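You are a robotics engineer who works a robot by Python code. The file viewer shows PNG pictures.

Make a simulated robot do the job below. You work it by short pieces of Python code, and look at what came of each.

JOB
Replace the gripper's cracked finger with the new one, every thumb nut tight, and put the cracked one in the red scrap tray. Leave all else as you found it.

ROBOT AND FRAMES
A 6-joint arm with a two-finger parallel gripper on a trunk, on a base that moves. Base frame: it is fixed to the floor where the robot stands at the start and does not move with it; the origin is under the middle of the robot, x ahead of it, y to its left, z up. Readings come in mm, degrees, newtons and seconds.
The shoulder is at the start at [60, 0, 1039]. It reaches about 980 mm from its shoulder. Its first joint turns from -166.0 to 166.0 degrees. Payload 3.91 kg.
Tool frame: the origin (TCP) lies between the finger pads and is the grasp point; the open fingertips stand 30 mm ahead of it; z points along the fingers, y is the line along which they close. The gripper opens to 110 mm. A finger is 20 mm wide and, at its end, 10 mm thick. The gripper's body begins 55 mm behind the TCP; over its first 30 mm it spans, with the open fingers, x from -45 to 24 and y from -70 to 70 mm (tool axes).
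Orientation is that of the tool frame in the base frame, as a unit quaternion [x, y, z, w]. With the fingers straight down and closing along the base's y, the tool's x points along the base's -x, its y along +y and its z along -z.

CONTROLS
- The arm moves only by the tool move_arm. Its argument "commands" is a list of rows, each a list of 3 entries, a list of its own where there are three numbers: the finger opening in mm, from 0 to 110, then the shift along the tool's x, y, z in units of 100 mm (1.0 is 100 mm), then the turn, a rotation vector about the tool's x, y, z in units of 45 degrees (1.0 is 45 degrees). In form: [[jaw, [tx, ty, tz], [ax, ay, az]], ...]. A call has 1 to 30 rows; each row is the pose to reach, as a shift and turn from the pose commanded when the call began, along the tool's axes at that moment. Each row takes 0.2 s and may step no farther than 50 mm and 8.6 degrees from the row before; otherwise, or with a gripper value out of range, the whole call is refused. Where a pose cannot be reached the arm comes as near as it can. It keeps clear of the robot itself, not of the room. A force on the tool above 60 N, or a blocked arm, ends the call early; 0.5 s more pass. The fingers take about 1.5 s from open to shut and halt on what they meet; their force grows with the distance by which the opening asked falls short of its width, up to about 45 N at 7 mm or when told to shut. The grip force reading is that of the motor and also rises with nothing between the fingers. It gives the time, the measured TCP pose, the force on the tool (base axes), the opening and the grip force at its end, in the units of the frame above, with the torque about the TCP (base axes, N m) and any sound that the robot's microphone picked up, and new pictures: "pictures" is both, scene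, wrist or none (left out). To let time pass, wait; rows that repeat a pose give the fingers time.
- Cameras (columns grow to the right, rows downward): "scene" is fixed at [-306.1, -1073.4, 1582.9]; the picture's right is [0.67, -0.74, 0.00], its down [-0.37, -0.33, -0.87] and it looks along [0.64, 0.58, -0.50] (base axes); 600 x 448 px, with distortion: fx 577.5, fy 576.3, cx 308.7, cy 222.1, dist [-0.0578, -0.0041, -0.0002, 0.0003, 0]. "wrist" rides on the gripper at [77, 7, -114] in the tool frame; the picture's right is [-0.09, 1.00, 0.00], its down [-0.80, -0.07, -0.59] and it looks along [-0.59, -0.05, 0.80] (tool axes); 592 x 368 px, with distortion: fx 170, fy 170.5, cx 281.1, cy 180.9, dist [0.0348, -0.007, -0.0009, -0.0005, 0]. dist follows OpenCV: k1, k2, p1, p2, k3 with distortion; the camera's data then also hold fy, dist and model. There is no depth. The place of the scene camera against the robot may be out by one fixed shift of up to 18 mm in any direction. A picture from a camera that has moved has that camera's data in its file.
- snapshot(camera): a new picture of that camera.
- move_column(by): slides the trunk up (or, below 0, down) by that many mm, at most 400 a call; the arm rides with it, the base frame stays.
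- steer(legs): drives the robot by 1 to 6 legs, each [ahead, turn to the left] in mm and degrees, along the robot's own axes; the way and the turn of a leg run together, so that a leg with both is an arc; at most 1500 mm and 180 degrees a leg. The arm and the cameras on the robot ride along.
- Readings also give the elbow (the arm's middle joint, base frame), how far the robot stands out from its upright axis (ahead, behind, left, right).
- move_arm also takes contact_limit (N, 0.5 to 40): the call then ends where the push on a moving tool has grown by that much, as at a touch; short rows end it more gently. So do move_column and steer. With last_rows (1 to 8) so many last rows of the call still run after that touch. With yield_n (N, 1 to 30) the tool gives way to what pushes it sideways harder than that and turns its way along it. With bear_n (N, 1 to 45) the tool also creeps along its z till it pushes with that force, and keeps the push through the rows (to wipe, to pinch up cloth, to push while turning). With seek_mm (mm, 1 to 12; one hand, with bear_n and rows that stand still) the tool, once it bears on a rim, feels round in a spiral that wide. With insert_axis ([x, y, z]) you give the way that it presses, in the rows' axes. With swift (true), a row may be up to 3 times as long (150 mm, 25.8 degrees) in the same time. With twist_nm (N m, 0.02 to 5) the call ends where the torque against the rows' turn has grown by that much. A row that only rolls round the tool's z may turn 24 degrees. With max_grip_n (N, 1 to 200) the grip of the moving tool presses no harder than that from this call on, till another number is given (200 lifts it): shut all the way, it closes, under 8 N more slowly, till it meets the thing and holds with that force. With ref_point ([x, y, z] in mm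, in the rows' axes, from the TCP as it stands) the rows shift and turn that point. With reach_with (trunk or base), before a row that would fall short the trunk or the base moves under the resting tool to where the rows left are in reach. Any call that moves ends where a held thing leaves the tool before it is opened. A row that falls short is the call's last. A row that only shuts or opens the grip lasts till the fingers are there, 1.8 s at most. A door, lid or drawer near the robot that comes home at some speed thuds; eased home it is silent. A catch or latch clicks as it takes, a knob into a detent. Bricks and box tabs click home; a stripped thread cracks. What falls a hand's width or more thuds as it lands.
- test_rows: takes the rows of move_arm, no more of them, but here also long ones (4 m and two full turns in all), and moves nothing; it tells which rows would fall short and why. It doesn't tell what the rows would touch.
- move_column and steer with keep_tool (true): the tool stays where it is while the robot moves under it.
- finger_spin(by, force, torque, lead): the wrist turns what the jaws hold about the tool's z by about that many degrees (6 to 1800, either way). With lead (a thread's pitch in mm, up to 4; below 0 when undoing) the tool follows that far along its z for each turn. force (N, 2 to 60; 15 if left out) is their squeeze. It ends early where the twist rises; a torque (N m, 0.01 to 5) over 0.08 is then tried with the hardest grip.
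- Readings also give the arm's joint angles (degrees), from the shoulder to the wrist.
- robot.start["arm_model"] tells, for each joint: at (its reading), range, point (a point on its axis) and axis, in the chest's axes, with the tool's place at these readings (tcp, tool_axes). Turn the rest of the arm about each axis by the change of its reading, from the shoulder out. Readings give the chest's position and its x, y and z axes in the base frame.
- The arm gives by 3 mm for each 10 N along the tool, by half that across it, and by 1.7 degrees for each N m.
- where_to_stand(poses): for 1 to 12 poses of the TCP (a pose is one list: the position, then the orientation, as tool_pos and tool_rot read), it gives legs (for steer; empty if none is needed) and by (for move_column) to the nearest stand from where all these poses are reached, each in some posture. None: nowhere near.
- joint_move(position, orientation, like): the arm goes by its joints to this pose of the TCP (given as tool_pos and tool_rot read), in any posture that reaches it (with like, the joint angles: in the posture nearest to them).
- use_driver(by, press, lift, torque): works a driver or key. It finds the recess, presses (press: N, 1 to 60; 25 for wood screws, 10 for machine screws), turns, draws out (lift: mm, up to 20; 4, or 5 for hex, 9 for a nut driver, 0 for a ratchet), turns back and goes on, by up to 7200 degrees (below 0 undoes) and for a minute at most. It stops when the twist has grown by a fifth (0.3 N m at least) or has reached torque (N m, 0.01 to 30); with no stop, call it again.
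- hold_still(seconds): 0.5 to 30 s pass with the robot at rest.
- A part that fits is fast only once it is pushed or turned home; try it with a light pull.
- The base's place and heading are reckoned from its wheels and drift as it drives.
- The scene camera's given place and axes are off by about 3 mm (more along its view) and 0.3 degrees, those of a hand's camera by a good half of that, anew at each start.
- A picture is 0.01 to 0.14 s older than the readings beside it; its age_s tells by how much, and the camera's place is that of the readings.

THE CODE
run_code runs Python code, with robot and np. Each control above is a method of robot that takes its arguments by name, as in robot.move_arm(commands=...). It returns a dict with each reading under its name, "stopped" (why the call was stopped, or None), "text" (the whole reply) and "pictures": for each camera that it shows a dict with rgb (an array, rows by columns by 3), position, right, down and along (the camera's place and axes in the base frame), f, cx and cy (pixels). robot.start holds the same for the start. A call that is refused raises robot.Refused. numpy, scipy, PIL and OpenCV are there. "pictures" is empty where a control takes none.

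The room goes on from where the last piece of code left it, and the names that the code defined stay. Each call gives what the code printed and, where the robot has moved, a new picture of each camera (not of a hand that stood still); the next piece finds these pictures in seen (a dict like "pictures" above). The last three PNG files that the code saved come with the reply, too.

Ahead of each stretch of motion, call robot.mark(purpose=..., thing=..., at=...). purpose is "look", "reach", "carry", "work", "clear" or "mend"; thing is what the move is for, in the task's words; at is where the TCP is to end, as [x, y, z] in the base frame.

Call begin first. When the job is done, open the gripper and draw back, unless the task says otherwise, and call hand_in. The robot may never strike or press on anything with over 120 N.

Request:
begin()

```text
The code runs in /workdir/runs/start0.
time_s: 0.0
tool_pos: [146.7, -403.8, 1120.1]
tool_rot: [0.0, 1.0, 0.0, 0.0]
contact_force: [0.4, -0.4, 0.3]
torque: [-0.01, 0.01, 0.0]
gripper_width: 110.0
finger_force: 0.0
joint angles: [77.7, 2.8, 0.0, 110.3, 0.0, 66.9, -77.7]
elbow: [72.2, -56.3, 1436.8]
trunk travel left (down, up): [-464.0, 146.0]
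robot x, y, heading: [-3.1, 0.3, -0.1]
stands out: [260.0, 260.0, 263.0, 473.0]
chest position: [-0.6, 0.4, 1038.7]
chest axes: [[1.0, 0.0001, 0.0], [-0.0001, 1.0, 0.0], [0.0, 0.0, 1.0]]
at 0 s; pictures: scene, wrist
```

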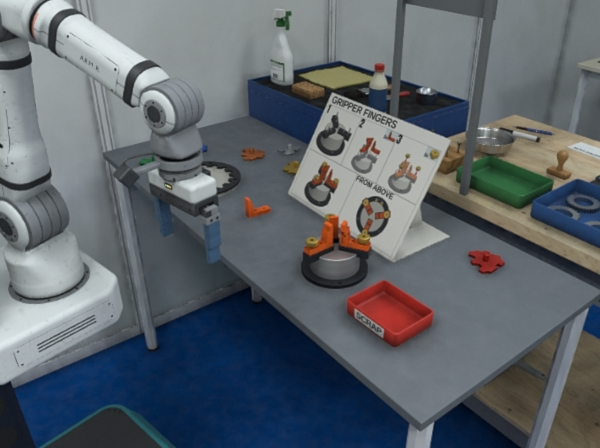

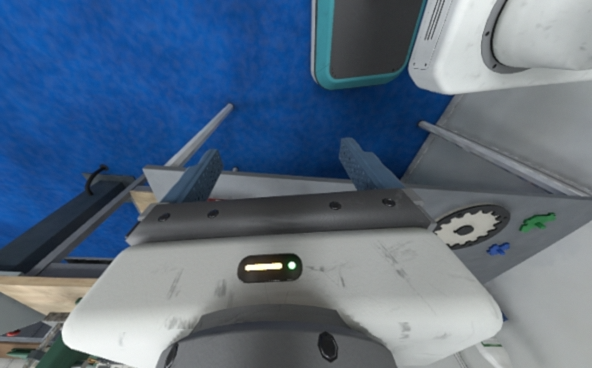

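```python
from PIL import Image
import cv2
s=robot.start
print(s.keys())
for k,v in s.items():
    if k not in('pictures','text'): print(k,v)
for c,p in s['pictures'].items():
    print(c,{k:v for k,v in p.items() if k!='rgb'})
im=s['pictures']['scene']['rgb']
def crop(im,x0,y0,x1,y1,k,name):
    a=cv2.resize(im[y0:y1,x0:x1],None,fx=k,fy=k,interpolation=cv2.INTER_CUBIC)
    Image.fromarray(a).save(name)
crop(im,280,85,460,265,6,'a.png')
crop(im,290,200,400,300,10,'b.png')
crop(im,200,130,320,240,8,'c.png')
```

```text
dict_keys(['stopped', 'text', 'time_s', 'tool_pos', 'tool_rot', 'contact_force', 'torque', 'gripper_width', 'finger_force', 'joint angles', 'elbow', 'trunk travel left (down, up)', 'robot x, y, heading', 'stands out', 'chest position', 'chest axes', 'pictures', 'arm_model'])
stopped None
time_s 0.0
tool_pos [146.7, -403.8, 1120.1]
tool_rot [0.0, 1.0, 0.0, 0.0]
contact_force [0.4, -0.4, 0.3]
torque [-0.01, 0.01, 0.0]
gripper_width 110.0
finger_force 0.0
joint angles [77.7, 2.8, 0.0, 110.3, 0.0, 66.9, -77.7]
elbow [72.2, -56.3, 1436.8]
trunk travel left (down, up) [-464.0, 146.0]
robot x, y, heading [-3.1, 0.3, -0.1]
stands out [260.0, 260.0, 263.0, 473.0]
chest position [-0.6, 0.4, 1038.7]
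chest axes [[1.0, 0.0001, 0.0], [-0.0001, 1.0, 0.0], [0.0, 0.0, 1.0]]
arm_model {'at': [77.72, 2.82, 0.0, 110.3, 0.0, 66.88, -77.72], 'range': [[-164.0, 164.0], [-84.0, 118.0], [0.0, 0.0], [2.0, 147.0], [-164.0, 164.0], [-115.0, 115.0], [-172.0, 172.0]], 'point': [[60.0, 0.0, -159.8], [60.0, 0.0, 0.2], [61.3, -5.8, 120.0], [72.2, -56.1, 397.8], [98.6, -177.0, 386.1], [147.8, -403.1, 287.3], [147.8, -403.1, 217.3]], 'axis': [[0.0, 0.0, -1.0], [0.9771, 0.2127, 0.0], [0.0, 0.0, 0.0], [0.9771, 0.2127, 0.0], [0.1956, -0.8987, -0.3926], [0.9771, 0.2127, -0.0001], [-0.0001, 0.0, -1.0]], 'slides': [False, False, False, False, False, False, False], 'tcp': [147.7, -403.1, 82.3], 'tool_axes': [[-1.0, 0.0, 0.0001], [0.0, 1.0, 0.0], [-0.0001, 0.0, -1.0]]}
scene {'position': array([ -306.1, -1073.4,  1582.9]), 'right': array([ 0.6701, -0.7422,  0.    ]), 'down': array([-0.3692, -0.3333, -0.8675]), 'along': array([ 0.6439,  0.5813, -0.4974]), 'f': 577.5, 'cx': 308.7, 'cy': 222.1, 'fy': 576.3, 'dist': array([-0.0578, -0.0041, -0.0002,  0.0003,  0.    ]), 'model': 'radial', 'age_s': 0.078}
wrist {'position': array([  71. , -394.1, 1236.1]), 'right': array([8.800e-02, 9.961e-01, 2.000e-04]), 'down': array([ 0.8004, -0.0708,  0.5954]), 'along': array([ 0.5931, -0.0523, -0.8035]), 'f': 170.0, 'cx': 281.1, 'cy': 180.9, 'fy': 170.5, 'dist': array([ 0.0348, -0.007 , -0.0009, -0.0005,  0.    ]), 'model': 'radial', 'age_s': 0.036}
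at 0 s; pictures: a.png, b.png, c.png
```

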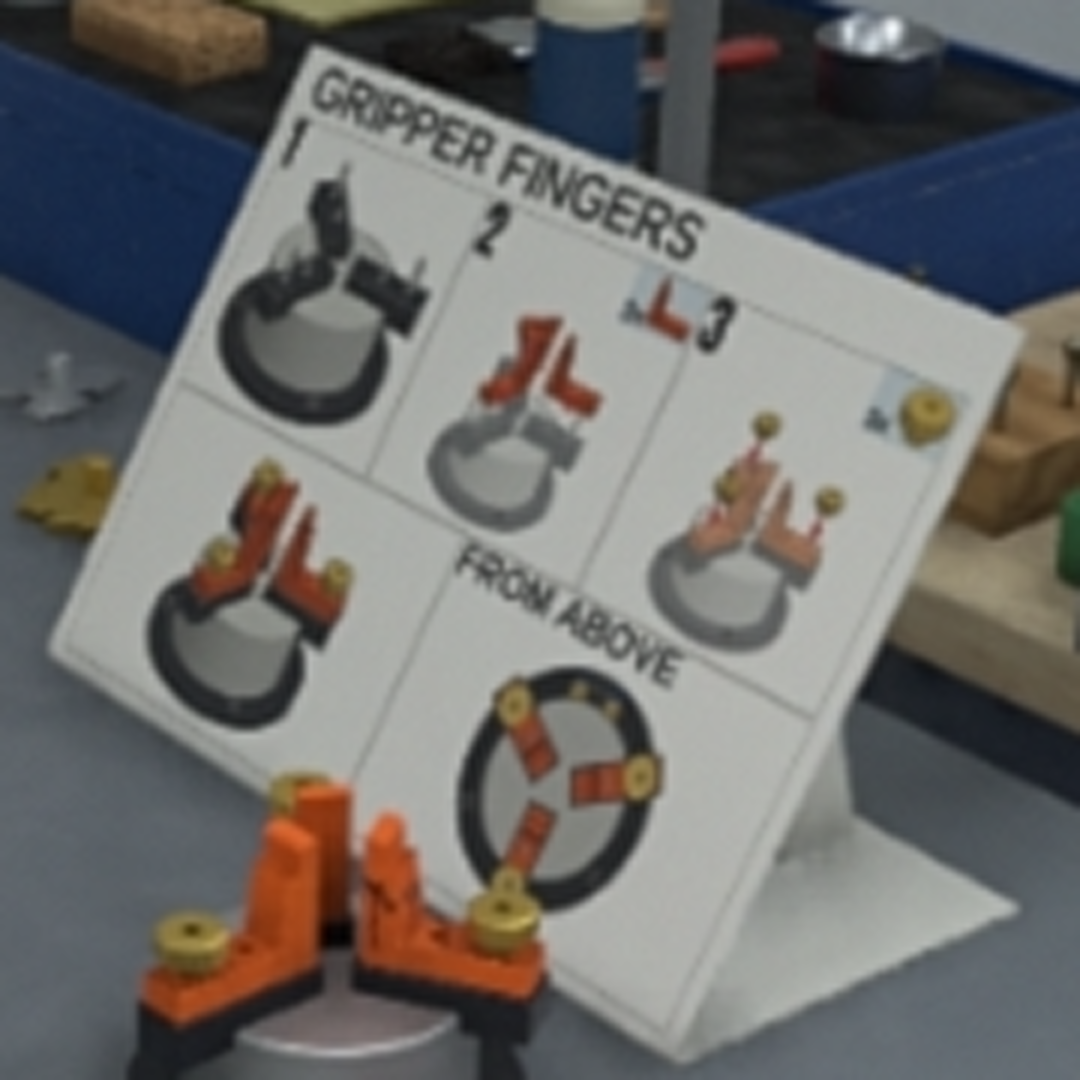

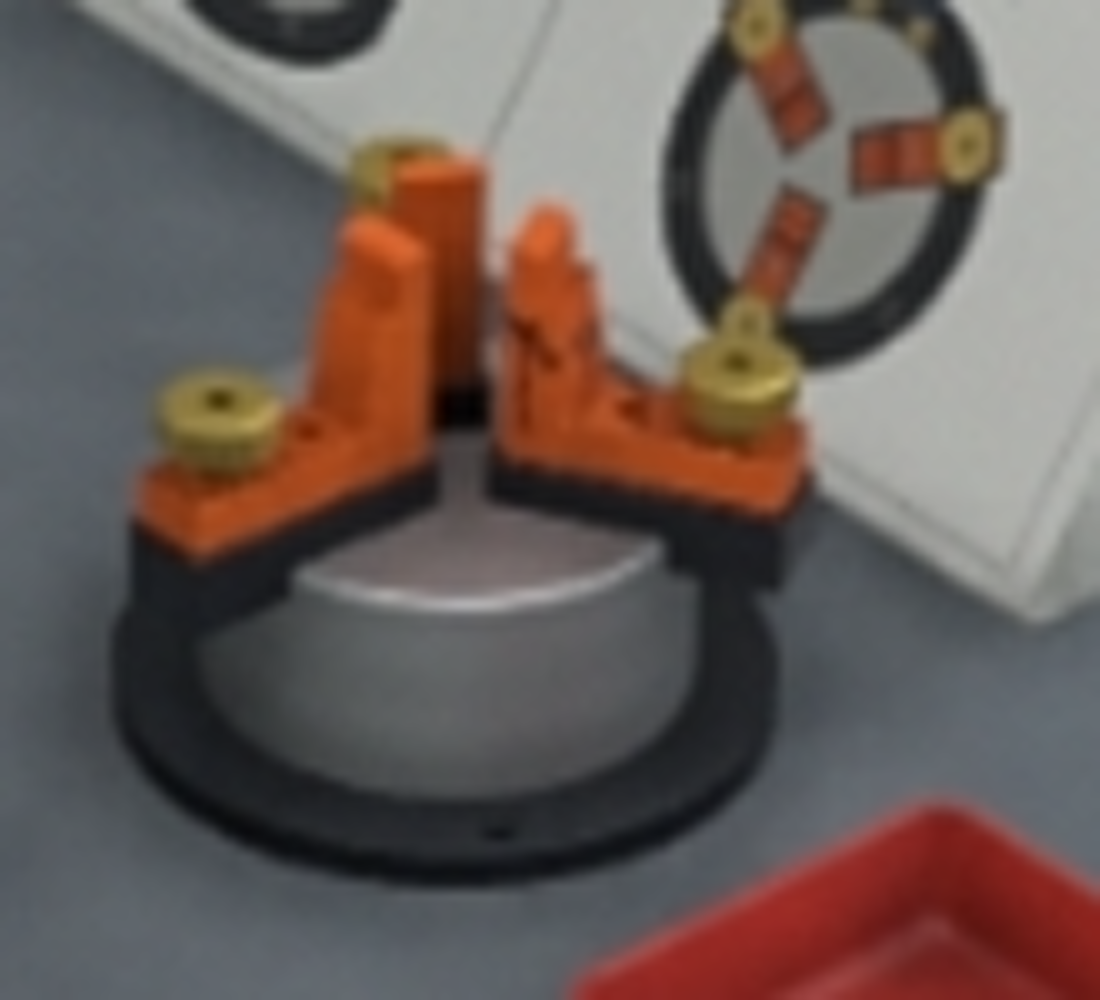

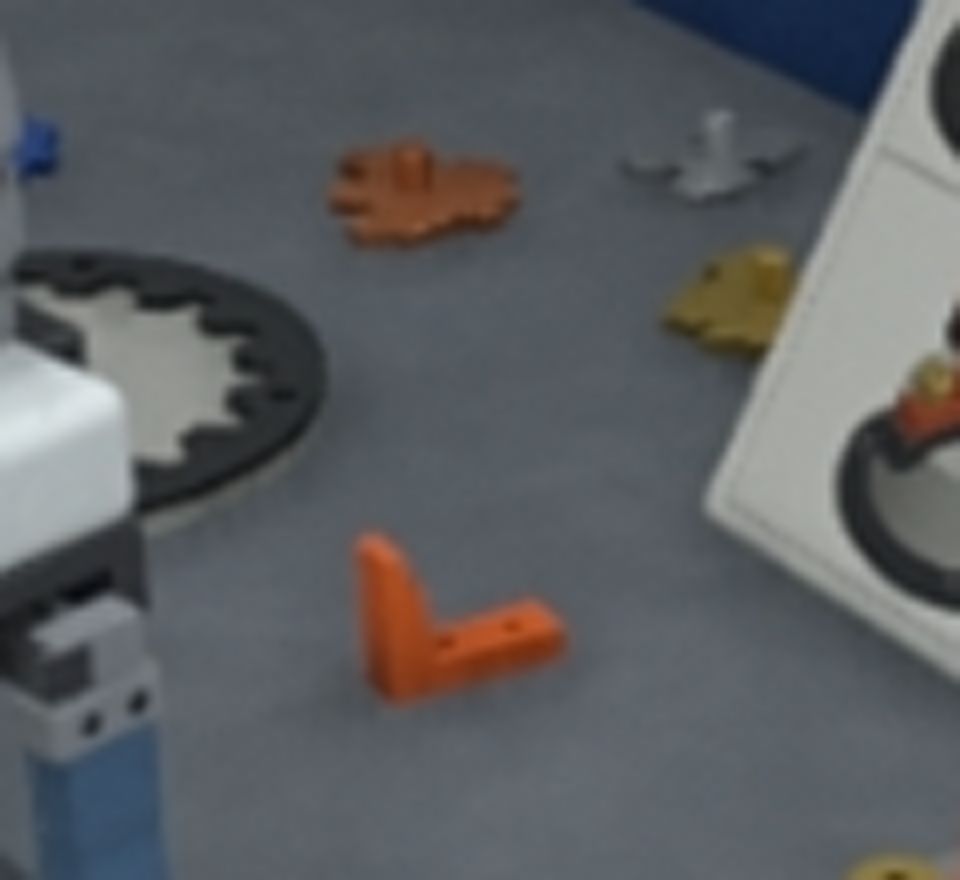

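```python
from scipy.spatial.transform import Rotation as Rot
from scipy.optimize import least_squares
np.set_printoptions(precision=2,suppress=True)
def Kof(p): return np.array([[p['f'],0,p['cx']],[0,p['fy'],p['cy']],[0,0,1.]])
def Rof(p):
    R=np.array([p['right'],p['down'],p['along']],float).T
    u,_,vt=np.linalg.svd(R); return u@vt
def ray(p,uv):
    n=cv2.undistortPointsIter(np.array([[uv]],float),Kof(p),np.array(p['dist'],float),None,None,(3,50,1e-9))[0,0]
    d=Rof(p)@np.array([n[0],n[1],1.]); return np.array(p['position'],float),d/np.linalg.norm(d)
def onz(p,uv,z):
    o,d=ray(p,uv); return o+d*(z-o[2])/d[2]
def proj(p,X):
    X=np.atleast_2d(np.array(X,float)); Xc=(X-np.array(p['position']))@Rof(p)
    return cv2.projectPoints(Xc,np.zeros(3),np.zeros(3),Kof(p),np.array(p['dist'],float))[0][:,0]
def tri(obs):
    A=np.zeros((3,3));b=np.zeros(3);rs=[]
    for p,uv in obs:
        o,d=ray(p,uv);M=np.eye(3)-np.outer(d,d);A+=M;b+=M@o;rs.append((o,M))
    X=np.linalg.solve(A,b); return X,[round(float(np.linalg.norm(M@(X-o))),1) for o,M in rs]
def gcrop(im,x0,y0,x1,y1,k,name,step=10,pts=None):
    a=cv2.resize(im[y0:y1,x0:x1],None,fx=k,fy=k,interpolation=cv2.INTER_CUBIC).copy()
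    for x in range((x0//step+1)*step,x1,step):
        X=int((x-x0+.5)*k); cv2.line(a,(X,0),(X,8),(255,255,0),1); cv2.putText(a,str(x),(X-12,20),0,0.4,(255,255,0),1)
        for y in range((y0//step+1)*step,y1,step):
            cv2.circle(a,(X,int((y-y0+.5)*k)),1,(0,255,255),-1)
    for y in range((y0//step+1)*step,y1,step):
        Y=int((y-y0+.5)*k); cv2.line(a,(0,Y),(8,Y),(255,255,0),1); cv2.putText(a,str(y),(10,Y+4),0,0.4,(255,255,0),1)
    if pts is not None:
        for u,v in pts: cv2.circle(a,(int((u-x0+.5)*k),int((v-y0+.5)*k)),2,(0,255,0),-1)
    Image.fromarray(a).save(name)
S0=s['pictures']['scene'];W0=s['pictures']['wrist']
def avg(cam,n=8):
    ps=[robot.snapshot(camera=cam)['pictures'][cam] for i in range(n)]
    p=dict(ps[0]); p['rgbf']=np.mean([q['rgb'].astype(float) for q in ps],0); p['rgb']=p['rgbf'].round().astype(np.uint8); return p
S0a=avg('scene')
print(np.abs(S0a['rgbf']-S0['rgb']).mean())
gcrop(W0['rgb'],400,160,592,290,6,'a.png')
gcrop(S0a['rgb'],90,120,260,220,6,'b.png')
gcrop(S0a['rgb'],295,205,380,295,12,'c.png')
```

```text
0.6534853980654762
at 0 s; pictures: a.png, b.png, c.png
```

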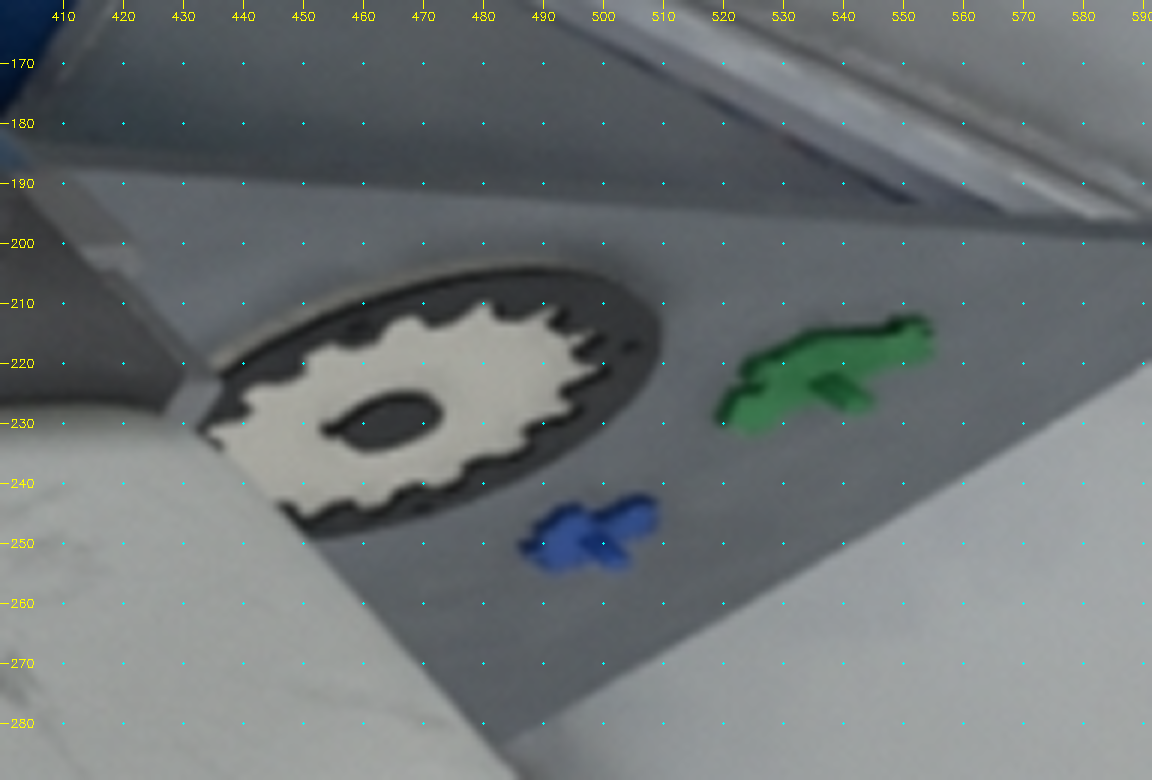

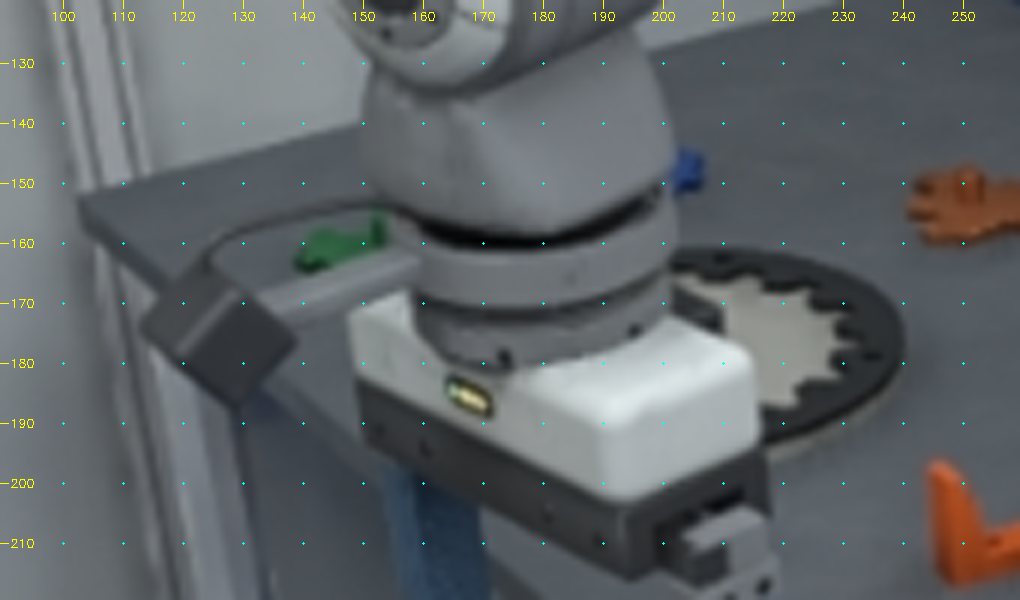

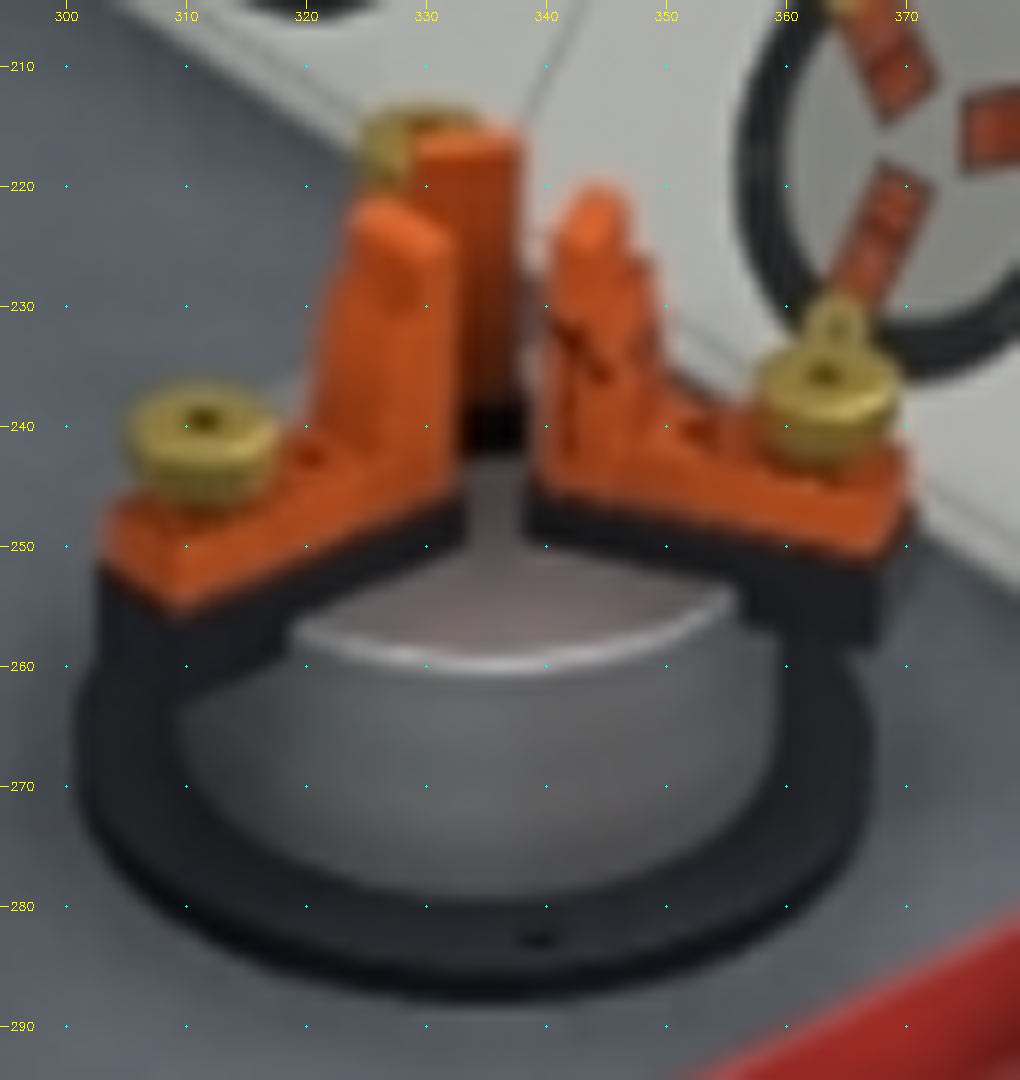

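```python
print('knob top',tri([(S0,(152.7,155.5)),(W0,(543,226.5))]))
print('corner',tri([(S0,(420,425)),(W0,(143,168))]))
gcrop(W0['rgb'],120,130,280,230,7,'a.png')
gcrop(S0a['rgb'],330,260,460,448,5,'b.png')
gcrop(S0a['rgb'],140,180,290,280,7,'c.png',pts=proj(S0,[[146.7+dx,-403.8+dy,1090.1] for dx in(-10,10) for dy in (-65,-55,55,65)]))
for z in (850,880,900):
    print(z,[onz(S0,uv,z) for uv in [(420,425),(103,152),(597,291),(334,266),(250,216),(390,318)]])
```

```text
knob top (array([636.62, 460.31, 841.89]), [0.6, 0.6])
corner (array([ 284.39, -781.52,  844.47]), [1.0, 1.0])
850 [array([ 278.72, -783.8 ,  850.  ]), array([534.43, 592.84, 850.  ]), array([ 835.35, -873.52,  850.  ]), array([ 532.95, -392.68,  850.  ]), array([564.07, -82.09, 850.  ]), array([ 466.42, -592.99,  850.  ])]
880 [array([ 254.78, -795.65,  880.  ]), array([500.02, 524.63, 880.  ]), array([ 788.63, -881.7 ,  880.  ]), array([ 498.61, -420.54,  880.  ]), array([ 528.45, -122.66,  880.  ]), array([ 434.8 , -612.65,  880.  ])]
900 [array([ 238.82, -803.55,  900.  ]), array([477.09, 479.16, 900.  ]), array([ 757.48, -887.16,  900.  ]), array([ 475.71, -439.12,  900.  ]), array([ 504.7 , -149.71,  900.  ]), array([ 413.72, -625.76,  900.  ])]
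at 0 s; pictures: a.png, b.png, c.png
```

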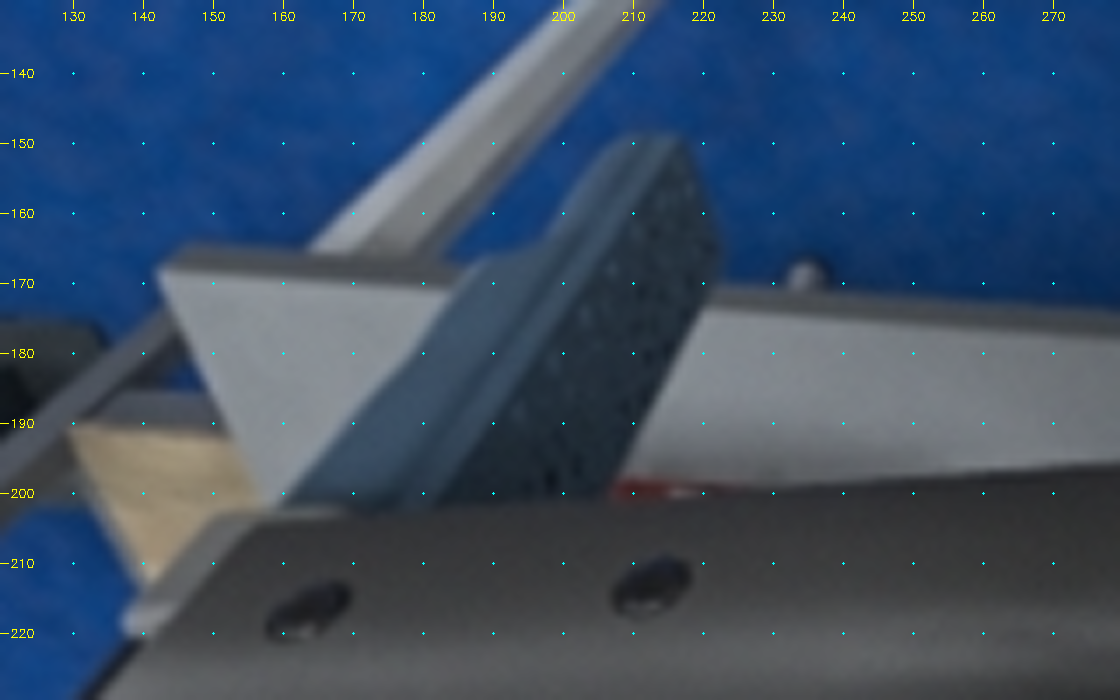

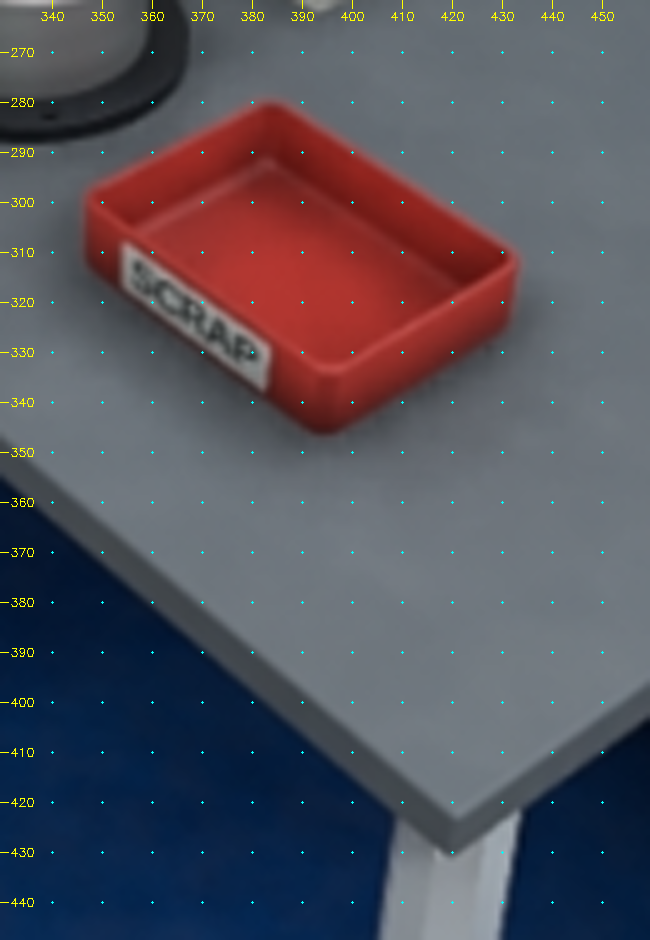

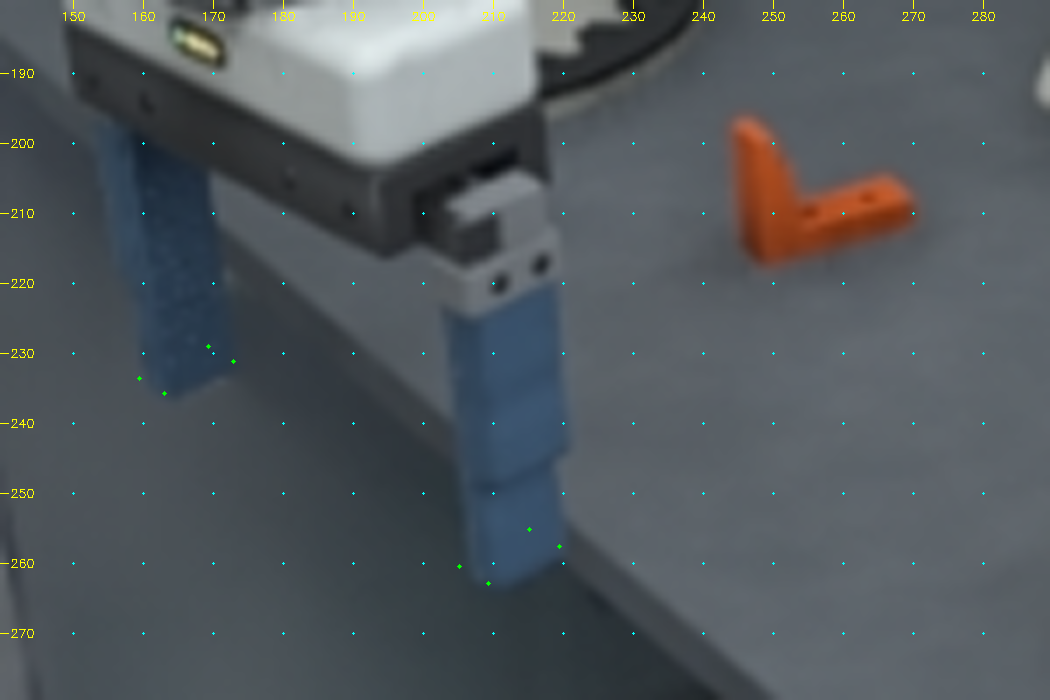

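```python
print('corner',tri([(S0,(420.3,423)),(W0,(142,167.7))]))
zt=835
c=onz(S0,(334,266.3),zt+6);print('c',c)
nuts=[(311.4,239.6),(363.4,235.9),(330.2,215.3)]
for z in (910,920,925,930,940):
    P=np.array([onz(S0,uv,z) for uv in nuts]);m=P.mean(0)
    print(z,m,P[:,:2].tolist(),np.linalg.norm(P-m,axis=1),np.degrees(np.arctan2(*(P-m)[:,1::-1].T)))
tips=[(328,223.5),(344,222.5),(333.5,216.3)]
for z in (940,950,960):
    P=np.array([onz(S0,uv,z) for uv in tips]);print(z,P.mean(0))
print('tray',[onz(S0,uv,zt+32) for uv in [(346,298),(384,279),(434,311),(396,335)]])
print('new',[onz(S0,uv,zt+12) for uv in [(255.2,209.8),(263.6,207.7)]])
print('placard',[onz(S0,uv,zt) for uv in [(288,194),(393,262),(449,236)]])
for z in (1000,1030,1060): print([onz(S0,uv,z) for uv in [(332,92),(450,140)]])
```

```text
corner (array([ 283.19, -781.21,  848.04]), [0.7, 0.7])
c [ 542.32 -385.1   841.  ]
910 [ 578.53 -355.79  910.  ] [[510.79747615090673, -343.98251251653323], [601.0262976738936, -420.21504690858274], [623.7748205249425, -303.17442538064233]] [68.76 68.24 69.39] [170.11 -70.75  49.31]
920 [ 565.39 -366.46  920.  ] [[498.65752257458166, -354.82242167812433], [587.5454491425533, -429.9220606266897], [609.9559050765113, -314.6207855325126]] [67.74 67.22 68.36] [170.11 -70.75  49.31]
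925 [ 558.81 -371.79  925.  ] [[492.58754578641924, -360.24237625892], [580.8050248768831, -434.7755674857433], [603.0464473522957, -320.3439656084479]] [67.22 66.72 67.85] [170.11 -70.75  49.31]
930 [ 552.24 -377.12  930.  ] [[486.5175689982567, -365.66233083971554], [574.0646006112128, -439.62907434479666], [596.13698962808, -326.06714568438304]] [66.71 66.21 67.33] [170.11 -70.75  49.31]
940 [ 539.09 -387.78  940.  ] [[474.37761542193175, -376.50224000130663], [560.5837520798725, -449.3360880629036], [582.3180741796486, -337.51350583625344]] [65.69 65.2  66.3 ] [170.11 -70.75  49.31]
940 [ 570.6  -362.03  940.  ]
950 [ 556.96 -373.1   950.  ]
960 [ 543.33 -384.16  960.  ]
tray [array([ 441.1 , -500.76,  867.  ]), array([ 546.93, -519.22,  867.  ]), array([ 524.14, -656.4 ,  867.  ]), array([ 415.15, -641.27,  867.  ])]
new [array([600.06, -63.39, 847.  ]), array([623.26, -71.53, 847.  ])]
placard [array([742.2, -47.6, 835. ]), array([ 654.68, -470.15,  835.  ]), array([ 845.6 , -507.37,  835.  ])]
[array([1155.25,  140.4 , 1000.  ]), array([1039.08, -375.98, 1000.  ])]
[array([1080.04,   77.93, 1030.  ]), array([ 969.84, -411.87, 1030.  ])]
[array([1004.83,   15.46, 1060.  ]), array([ 900.61, -447.76, 1060.  ])]
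at 0 s; pictures: none, as the robot has not moved
```

```python
last=s
LOG=[]
def Ryaw(yaw): return Rot.from_euler('z',yaw,degrees=True)*Rot.from_quat([0,1,0,0])
def yawof(r):
    M=Rot.from_quat(r['tool_rot']).as_matrix(); return np.degrees(np.arctan2(-M[1,0],-M[0,0]))
def show(r):
    global last; last=r; LOG.append(r)
    M=Rot.from_quat(r['tool_rot']).as_matrix()
    print('t',r['time_s'],'pos',r['tool_pos'],'yaw %.2f'%yawof(r),'lean',np.degrees(M[:2,2]),'F',r['contact_force'],'T',r['torque'],'w',r['gripper_width'],'gf',r['finger_force'],'J',r['joint angles'],'stopped:',r['stopped'])
def mkrows(wps,yaw=None,jaw=None,jaw0=None,step=40,astep=7.5,blend=25,ts=(0,1),js=(0,1),p0=None,R0=None):
    p0=np.array(last['tool_pos'] if p0 is None else p0,float);R0=Rot.from_quat(last['tool_rot']) if R0 is None else R0
    P=[p0]+[np.array(w,float) for w in wps]
    pts=[P[0]]
    for i in range(1,len(P)-1):
        a,b,c=P[i-1],P[i],P[i+1]
        r=min(blend,np.linalg.norm(a-b)/2,np.linalg.norm(c-b)/2)
        A=b+(a-b)/np.linalg.norm(a-b)*r;C=b+(c-b)/np.linalg.norm(c-b)*r
        for t in np.linspace(0,1,9): pts.append((1-t)**2*A+2*t*(1-t)*b+t*t*C)
    pts.append(P[-1]);pts=np.array(pts)
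    L=np.r_[0,np.cumsum(np.linalg.norm(np.diff(pts,axis=0),axis=1))]+np.arange(len(pts))*1e-9
    rv=np.zeros(3) if yaw is None else (R0.inv()*Ryaw(yaw)).as_rotvec(degrees=True)
    jaw0=jaw if jaw0 is None else jaw0
    for n in range(1,31):
        v=np.minimum(1,np.minimum(np.arange(1,n+1),np.arange(n,0,-1))/2.5);u=np.cumsum(v)/v.sum()
        ua=np.clip((u-ts[0])/(ts[1]-ts[0]),0,1)
        if np.diff(np.r_[0,u]).max()*L[-1]<=step and np.diff(np.r_[0,ua]).max()*np.linalg.norm(rv)<=astep: break
    rows=[]
    for ui,ai in zip(u,ua):
        p=np.array([np.interp(ui*L[-1],L,pts[:,k]) for k in range(3)])
        ji=np.clip((ui-js[0])/(js[1]-js[0]),0,1)
        rows.append([float(jaw0+(jaw-jaw0)*ji),(R0.inv().apply(p-p0)/100).tolist(),(rv*ai/45).tolist()])
    return rows
def go(wps,yaw=None,jaw=None,kw={},pictures='both',**k):
    rows=mkrows(wps,yaw,jaw,**k)
    r=robot.move_arm(commands=rows,pictures=pictures,**kw) if pictures else robot.move_arm(commands=rows,**kw)
    show(r);return r
rows=mkrows([[490,-415,1060]],-71,44,110)
print(len(rows),robot.test_rows(commands=rows)['text'])
robot.mark(purpose='reach',thing="thumb nut of the cracked finger",at=[563,-446,956])
r=go([[490,-415,1060]],-71,44,jaw0=110)
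print(r['text'])
W1=avg('wrist',4);S1=avg('scene',4);r1=r
print({k:v for k,v in W1.items() if 'rgb' not in k})
```

```text
12 every row is in reach
t 2.9 pos [490.7, -413.6, 1062.8] yaw -71.20 lean [-0.05  0.32] F [-1.4, 0.0, -0.6] T [0.0, 0.02, 0.02] w 44.1 gf 0.1 J [43.9, 30.9, 0.0, 79.8, 0.1, 69.4, 27.3] stopped: None
time_s: 2.9
tool_pos: [490.7, -413.6, 1062.8]
tool_rot: [0.582, 0.813, 0.002, -0.002]
contact_force: [-1.4, 0.0, -0.6]
torque: [0.0, 0.02, 0.02]
gripper_width: 44.1
finger_force: 0.1
joint angles: [43.9, 30.9, 0.0, 79.8, 0.1, 69.4, 27.3]
elbow: [230.7, -165.0, 1363.5]
joints allow a turn about the tool's z of: [140.0, -200.0]
trunk travel left (down, up): [-464.0, 146.0]
robot x, y, heading: [-3.1, 0.3, -0.1]
stands out: [551.0, 260.0, 263.0, 469.0]
chest position: [-0.7, 0.5, 1038.7]
chest axes: [[1.0, 0.0001, 0.0001], [-0.0001, 1.0, -0.0001], [-0.0001, 0.0001, 1.0]]
{'position': array([ 472.5, -337.4, 1176.1]), 'right': array([ 0.97,  0.24, -0.  ]), 'down': array([ 0.19, -0.78,  0.59]), 'along': array([ 0.14, -0.58, -0.81]), 'f': 170.0, 'cx': 281.1, 'cy': 180.9, 'fy': 170.5, 'dist': array([ 0.03, -0.01, -0.  , -0.  ,  0.  ]), 'model': 'radial', 'age_s': 0.037}
at 3 s; pictures: scene, wrist
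```

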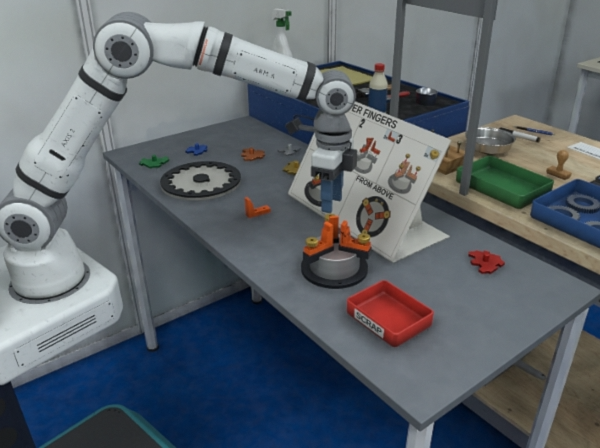

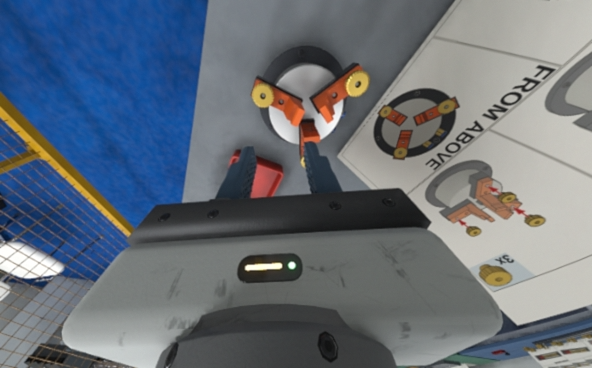

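```python
gcrop(W1['rgb'],240,40,380,180,8,'a.png')
a=cv2.resize(W1['rgb'][60:300,360:592],None,fx=5,fy=5,interpolation=cv2.INTER_CUBIC)
Image.fromarray(a).rotate(130,expand=True,resample=Image.BICUBIC).save('b.png')
def camtool(p,r):
    R=Rot.from_quat(r['tool_rot']);return R.inv().apply(np.array(p['position'])-r['tool_pos']),(R.inv().as_matrix()@Rof(p))
np.set_printoptions(precision=3,suppress=True)
print(camtool(W0,s));print(camtool(W1,r1))
```

```text
(array([  75.7,    9.7, -116. ]), array([[-0.088, -0.8  , -0.593],
       [ 0.996, -0.071, -0.052],
       [-0.   , -0.595,  0.803]]))
(array([  78.63 ,    7.439, -112.856]), array([[-0.087, -0.799, -0.595],
       [ 0.996, -0.069, -0.052],
       [ 0.001, -0.597,  0.802]]))
at 3 s; pictures: a.png, b.png
```

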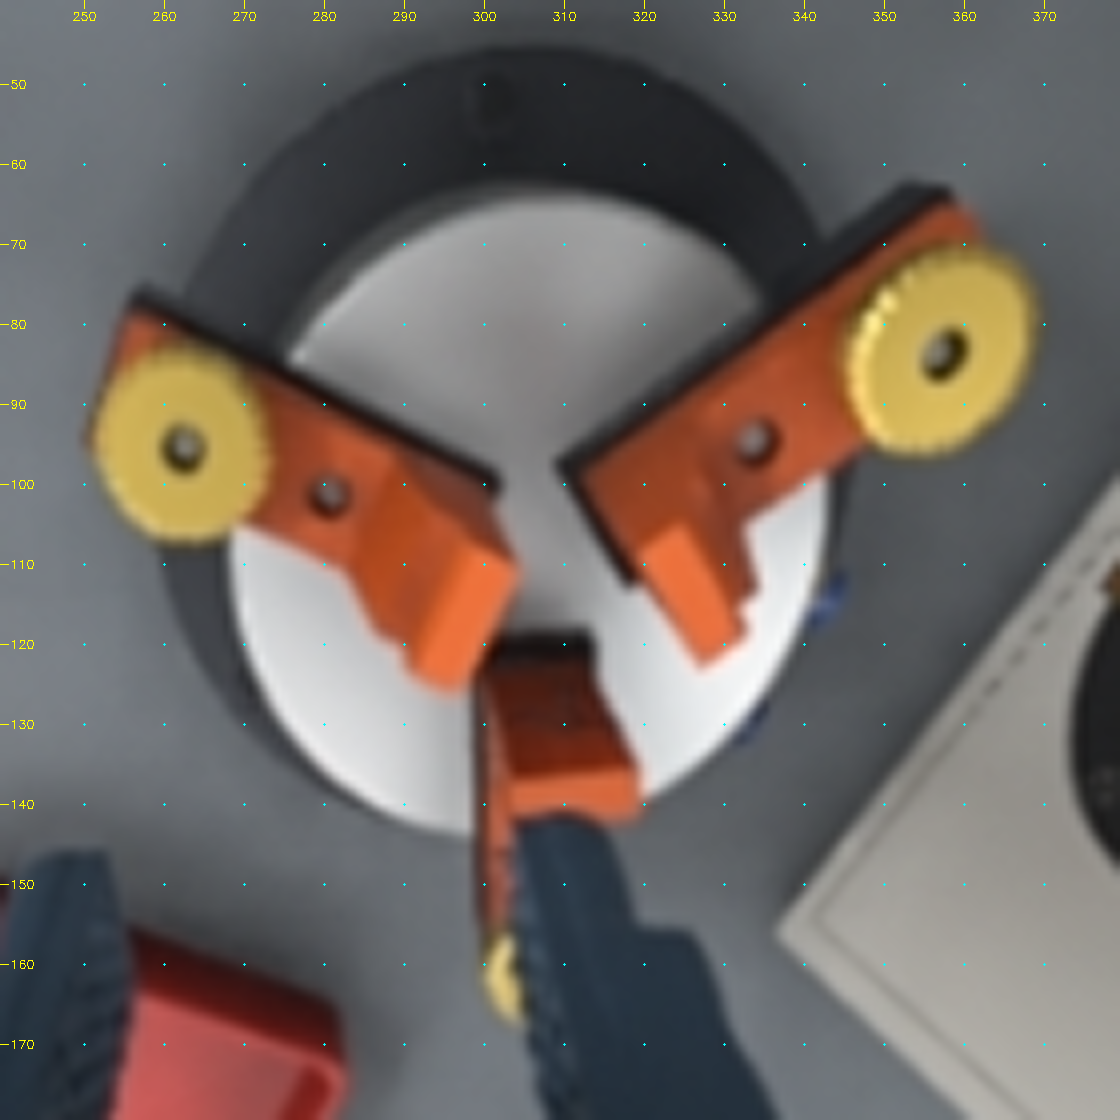

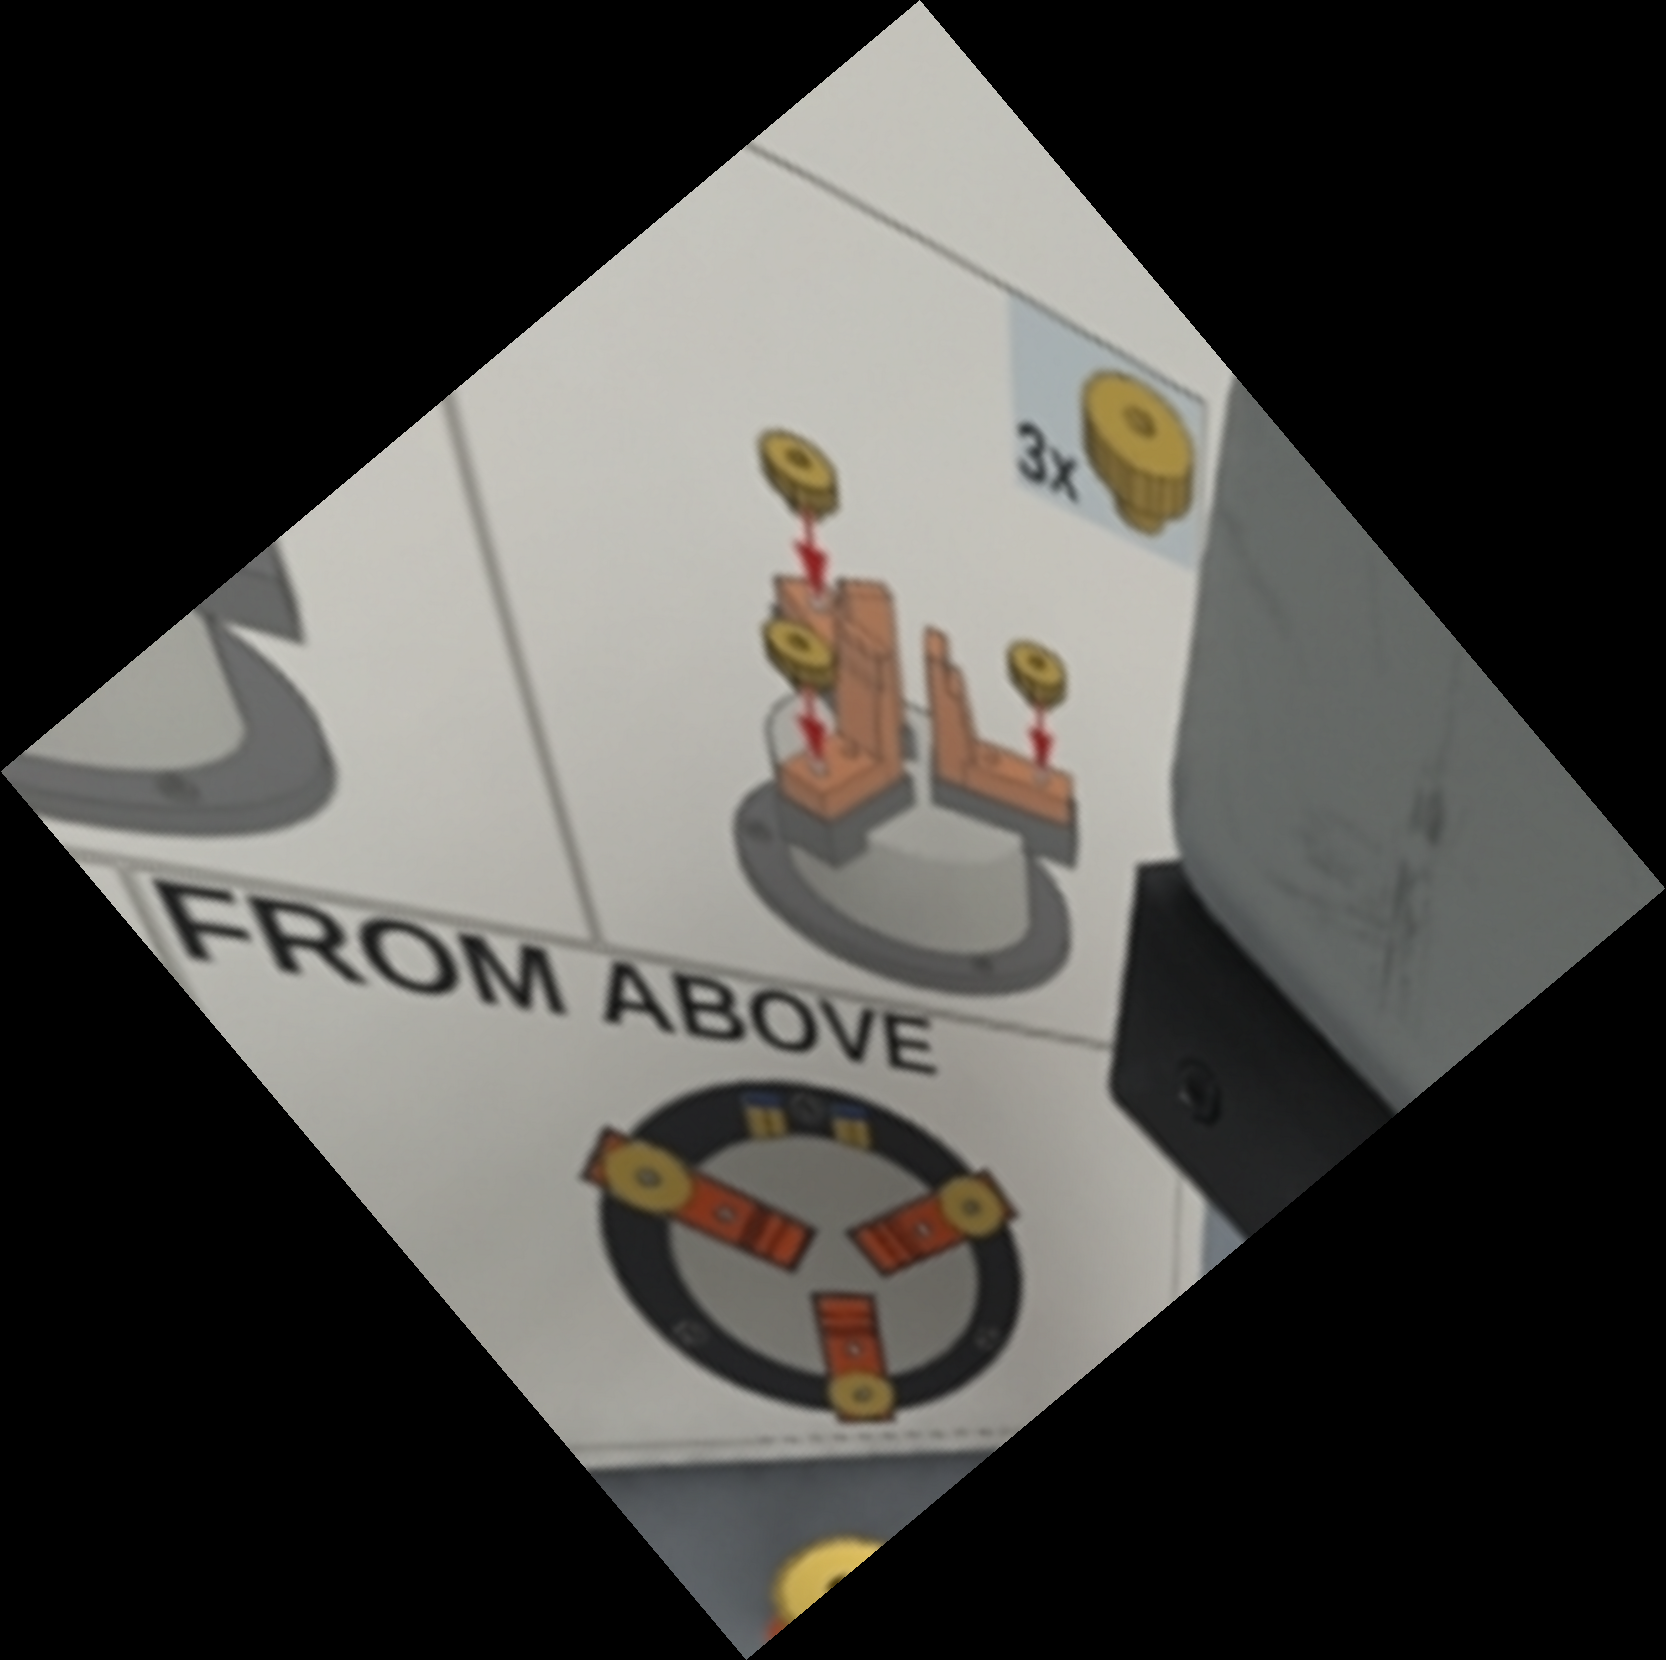

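```python
AM=s['arm_model']
def fk(r):
    p=np.array(AM['tcp'],float);R=np.array(AM['tool_axes'],float).T
    for i in range(6,-1,-1):
        ax=np.array(AM['axis'][i],float)
        if np.linalg.norm(ax)<.5: continue
        Q=Rot.from_rotvec(ax/np.linalg.norm(ax)*np.radians(r['joint angles'][i]-AM['at'][i])).as_matrix();o=np.array(AM['point'][i])
        p=o+Q@(p-o);R=Q@R
    C=np.array(r['chest axes']).T
    return np.array(r['chest position'])+C@p,C@R
CT=np.array([77,7,-114.]);CR=camtool(W0,s)[1]
def fromcam(p):
    R=Rof(p)@CR.T;return np.array(p['position'])-R@CT,R
def desc(p,R): return '%s yaw %.2f lean %s'%(np.round(p,1),np.degrees(np.arctan2(-R[1,0],-R[0,0])),np.round(np.degrees(R[:2,2]),2))
for r_,W in((s,W0),(r1,W1)):
    print('read',desc(np.array(r_['tool_pos']),Rot.from_quat(r_['tool_rot']).as_matrix()));print('fk  ',desc(*fk(r_)));print('cam ',desc(*fromcam(W)))
print('cam in r1',desc(*fromcam(r1['pictures']['wrist'])),'seen',desc(*fromcam(seen['wrist'])))
q=robot.snapshot(camera='wrist');print(q['text'],q.keys())
print(tri([(S0,nuts[0]),(W1,(262.3,95.5))]),tri([(S0,nuts[2]),(W1,(357.3,83.7))]))
print(tri([(S0,tips[0]),(W1,(297.3,117))]),tri([(S0,tips[1]),(W1,(311.3,138.8))]),tri([(S0,tips[2]),(W1,(326,113.7))]))
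print('placard corner',tri([(S0,(393.3,262)),(W1,(336.5,156.3))]))
```

```text
read [ 146.7 -403.8 1120.1] yaw -0.00 lean [0. 0.]
fk   [ 147.3 -402.6 1121.1] yaw 0.01 lean [-0.01 -0.  ]
cam  [ 148.  -401.1 1122.1] yaw 0.00 lean [-0.  0.]
read [ 490.7 -413.6 1062.8] yaw -71.20 lean [-0.05  0.32]
fk   [ 489.7 -413.  1062.4] yaw -71.23 lean [-0.01  0.13]
cam  [ 490.6 -412.1 1061.8] yaw -71.12 lean [-0.07  0.2 ]
cam in r1 [ 490.6 -412.1 1061.8] yaw -71.12 lean [-0.07  0.2 ] seen [ 490.6 -412.1 1061.8] yaw -71.12 lean [-0.07  0.2 ]
taken dict_keys(['stopped', 'text', 'taken', 'pictures'])
(array([ 461.997, -383.711,  948.237]), [2.9, 2.9]) (array([ 567.88 , -345.643,  947.791]), [3.2, 3.2])
(array([ 506.798, -391.415,  970.612]), [2.5, 2.5]) (array([ 532.801, -413.429,  969.75 ]), [3.1, 3.1]) (array([ 538.274, -380.138,  970.546]), [2.7, 2.7])
placard corner (array([ 633.396, -481.396,  848.403]), [3.2, 3.2])
at 3 s; pictures: none, as the robot has not moved
```

```python
def est(r,W=None):
    W=W or r['pictures'].get('wrist') or robot.snapshot(camera='wrist')['pictures']['wrist']
    L=[(np.array(r['tool_pos']),Rot.from_quat(r['tool_rot']).as_matrix()),fk(r),fromcam(W)]
    return np.mean([l[0] for l in L],0),Rot.from_matrix([l[1] for l in L]).mean().as_matrix()
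def withpose(W,p,R):
    W=dict(W);W['position']=p+R@CT;M=R@CR;W['right'],W['down'],W['along']=M.T;return W
W1e=withpose(W1,*est(r1,W1))
for z in(944,948,952):
    A=onz(W1e,(262.3,95.5),z);B=onz(W1e,(357.3,83.7),z);d=B-A;Cn=A+Rot.from_euler('z',-60,degrees=True).apply(d)
    print(A,B,Cn,np.linalg.norm(d)/3**.5,np.degrees(np.arctan2(d[1],d[0])))
A=onz(W1e,(262.3,95.5),948);B=onz(W1e,(357.3,83.7),948);Cn=A+Rot.from_euler('z',-60,degrees=True).apply(B-A)
# commanded pose tracking
cmd_p=est(s,W0)[0]+np.array([490,-415,1060])-np.array(s['tool_pos']);cmd_R=Ryaw(-71)
print('cmd',cmd_p,'est',desc(*est(r1,W1)))
def go(wps,yaw=None,jaw=None,kw={},**k):
    global cmd_p,cmd_R
    rows=mkrows(wps,yaw,jaw,p0=cmd_p,R0=cmd_R,**k)
    r=robot.move_arm(commands=rows,**kw)
    cmd_p=np.array(wps[-1],float)
    if yaw is not None: cmd_R=Ryaw(yaw)
    show(r);return r
VIEWS={}
def look(name,n=3):
    W=avg('wrist',n);S=avg('scene',n);p,R=est(last,W)
    print('cmd ',desc(cmd_p,cmd_R.as_matrix()));print('est ',desc(p,R));print(' fk ',desc(*fk(last)));print(' cam',desc(*fromcam(W)))
    VIEWS[name]=dict(W=withpose(W,p,R),Wraw=W,S=S,p=p,R=R,r=last,cmd_p=cmd_p.copy(),cmd_R=cmd_R)
    return VIEWS[name]
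look('v1')
r=go([[Cn[0],Cn[1],1005]],None,44)
v=look('v2')
gcrop(v['W']['rgb'],190,0,360,200,6,'a.png')
```

```text
[ 459.51 -383.28  944.  ] [ 566.78  -344.655  944.   ] [ 546.595 -456.866  944.   ] 65.82497490898358 19.802425127796113
[ 459.729 -382.505  948.   ] [ 565.154 -344.544  948.   ] [ 545.316 -454.826  948.   ] 64.69309405164316 19.802425127796138
[ 459.947 -381.73   952.   ] [ 563.528 -344.433  952.   ] [ 544.037 -452.785  952.   ] 63.56121319430266 19.802425127796116
cmd [ 490.62  -413.686 1061.015] est [ 490.3 -412.9 1062.3] yaw -71.18 lean [-0.04  0.22]
cmd  [ 490.6 -413.7 1061. ] yaw -71.00 lean [0. 0.]
est  [ 490.3 -412.9 1062.3] yaw -71.18 lean [-0.04  0.22]
 fk  [ 489.7 -413.  1062.4] yaw -71.23 lean [-0.01  0.13]
 cam [ 490.6 -412.1 1061.8] yaw -71.12 lean [-0.07  0.2 ]
t 4.2 pos [546.0, -455.1, 1005.7] yaw -71.04 lean [0.04  0.253] F [0.4, 0.1, 0.6] T [-0.01, 0.02, -0.01] w 44.1 gf 0.1 J [43.2, 44.0, 0.0, 65.9, 0.2, 70.3, 27.8] stopped: None
cmd  [ 545.3 -454.8 1005. ] yaw -71.00 lean [0. 0.]
est  [ 545.2 -454.2 1005.7] yaw -71.04 lean [0.   0.26]
 fk  [ 544.7 -454.2 1005. ] yaw -71.06 lean [-0.02  0.27]
 cam [ 544.9 -453.4 1006.3] yaw -71.02 lean [-0.01  0.24]
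at 4 s; pictures: scene, wrist, a.png
```

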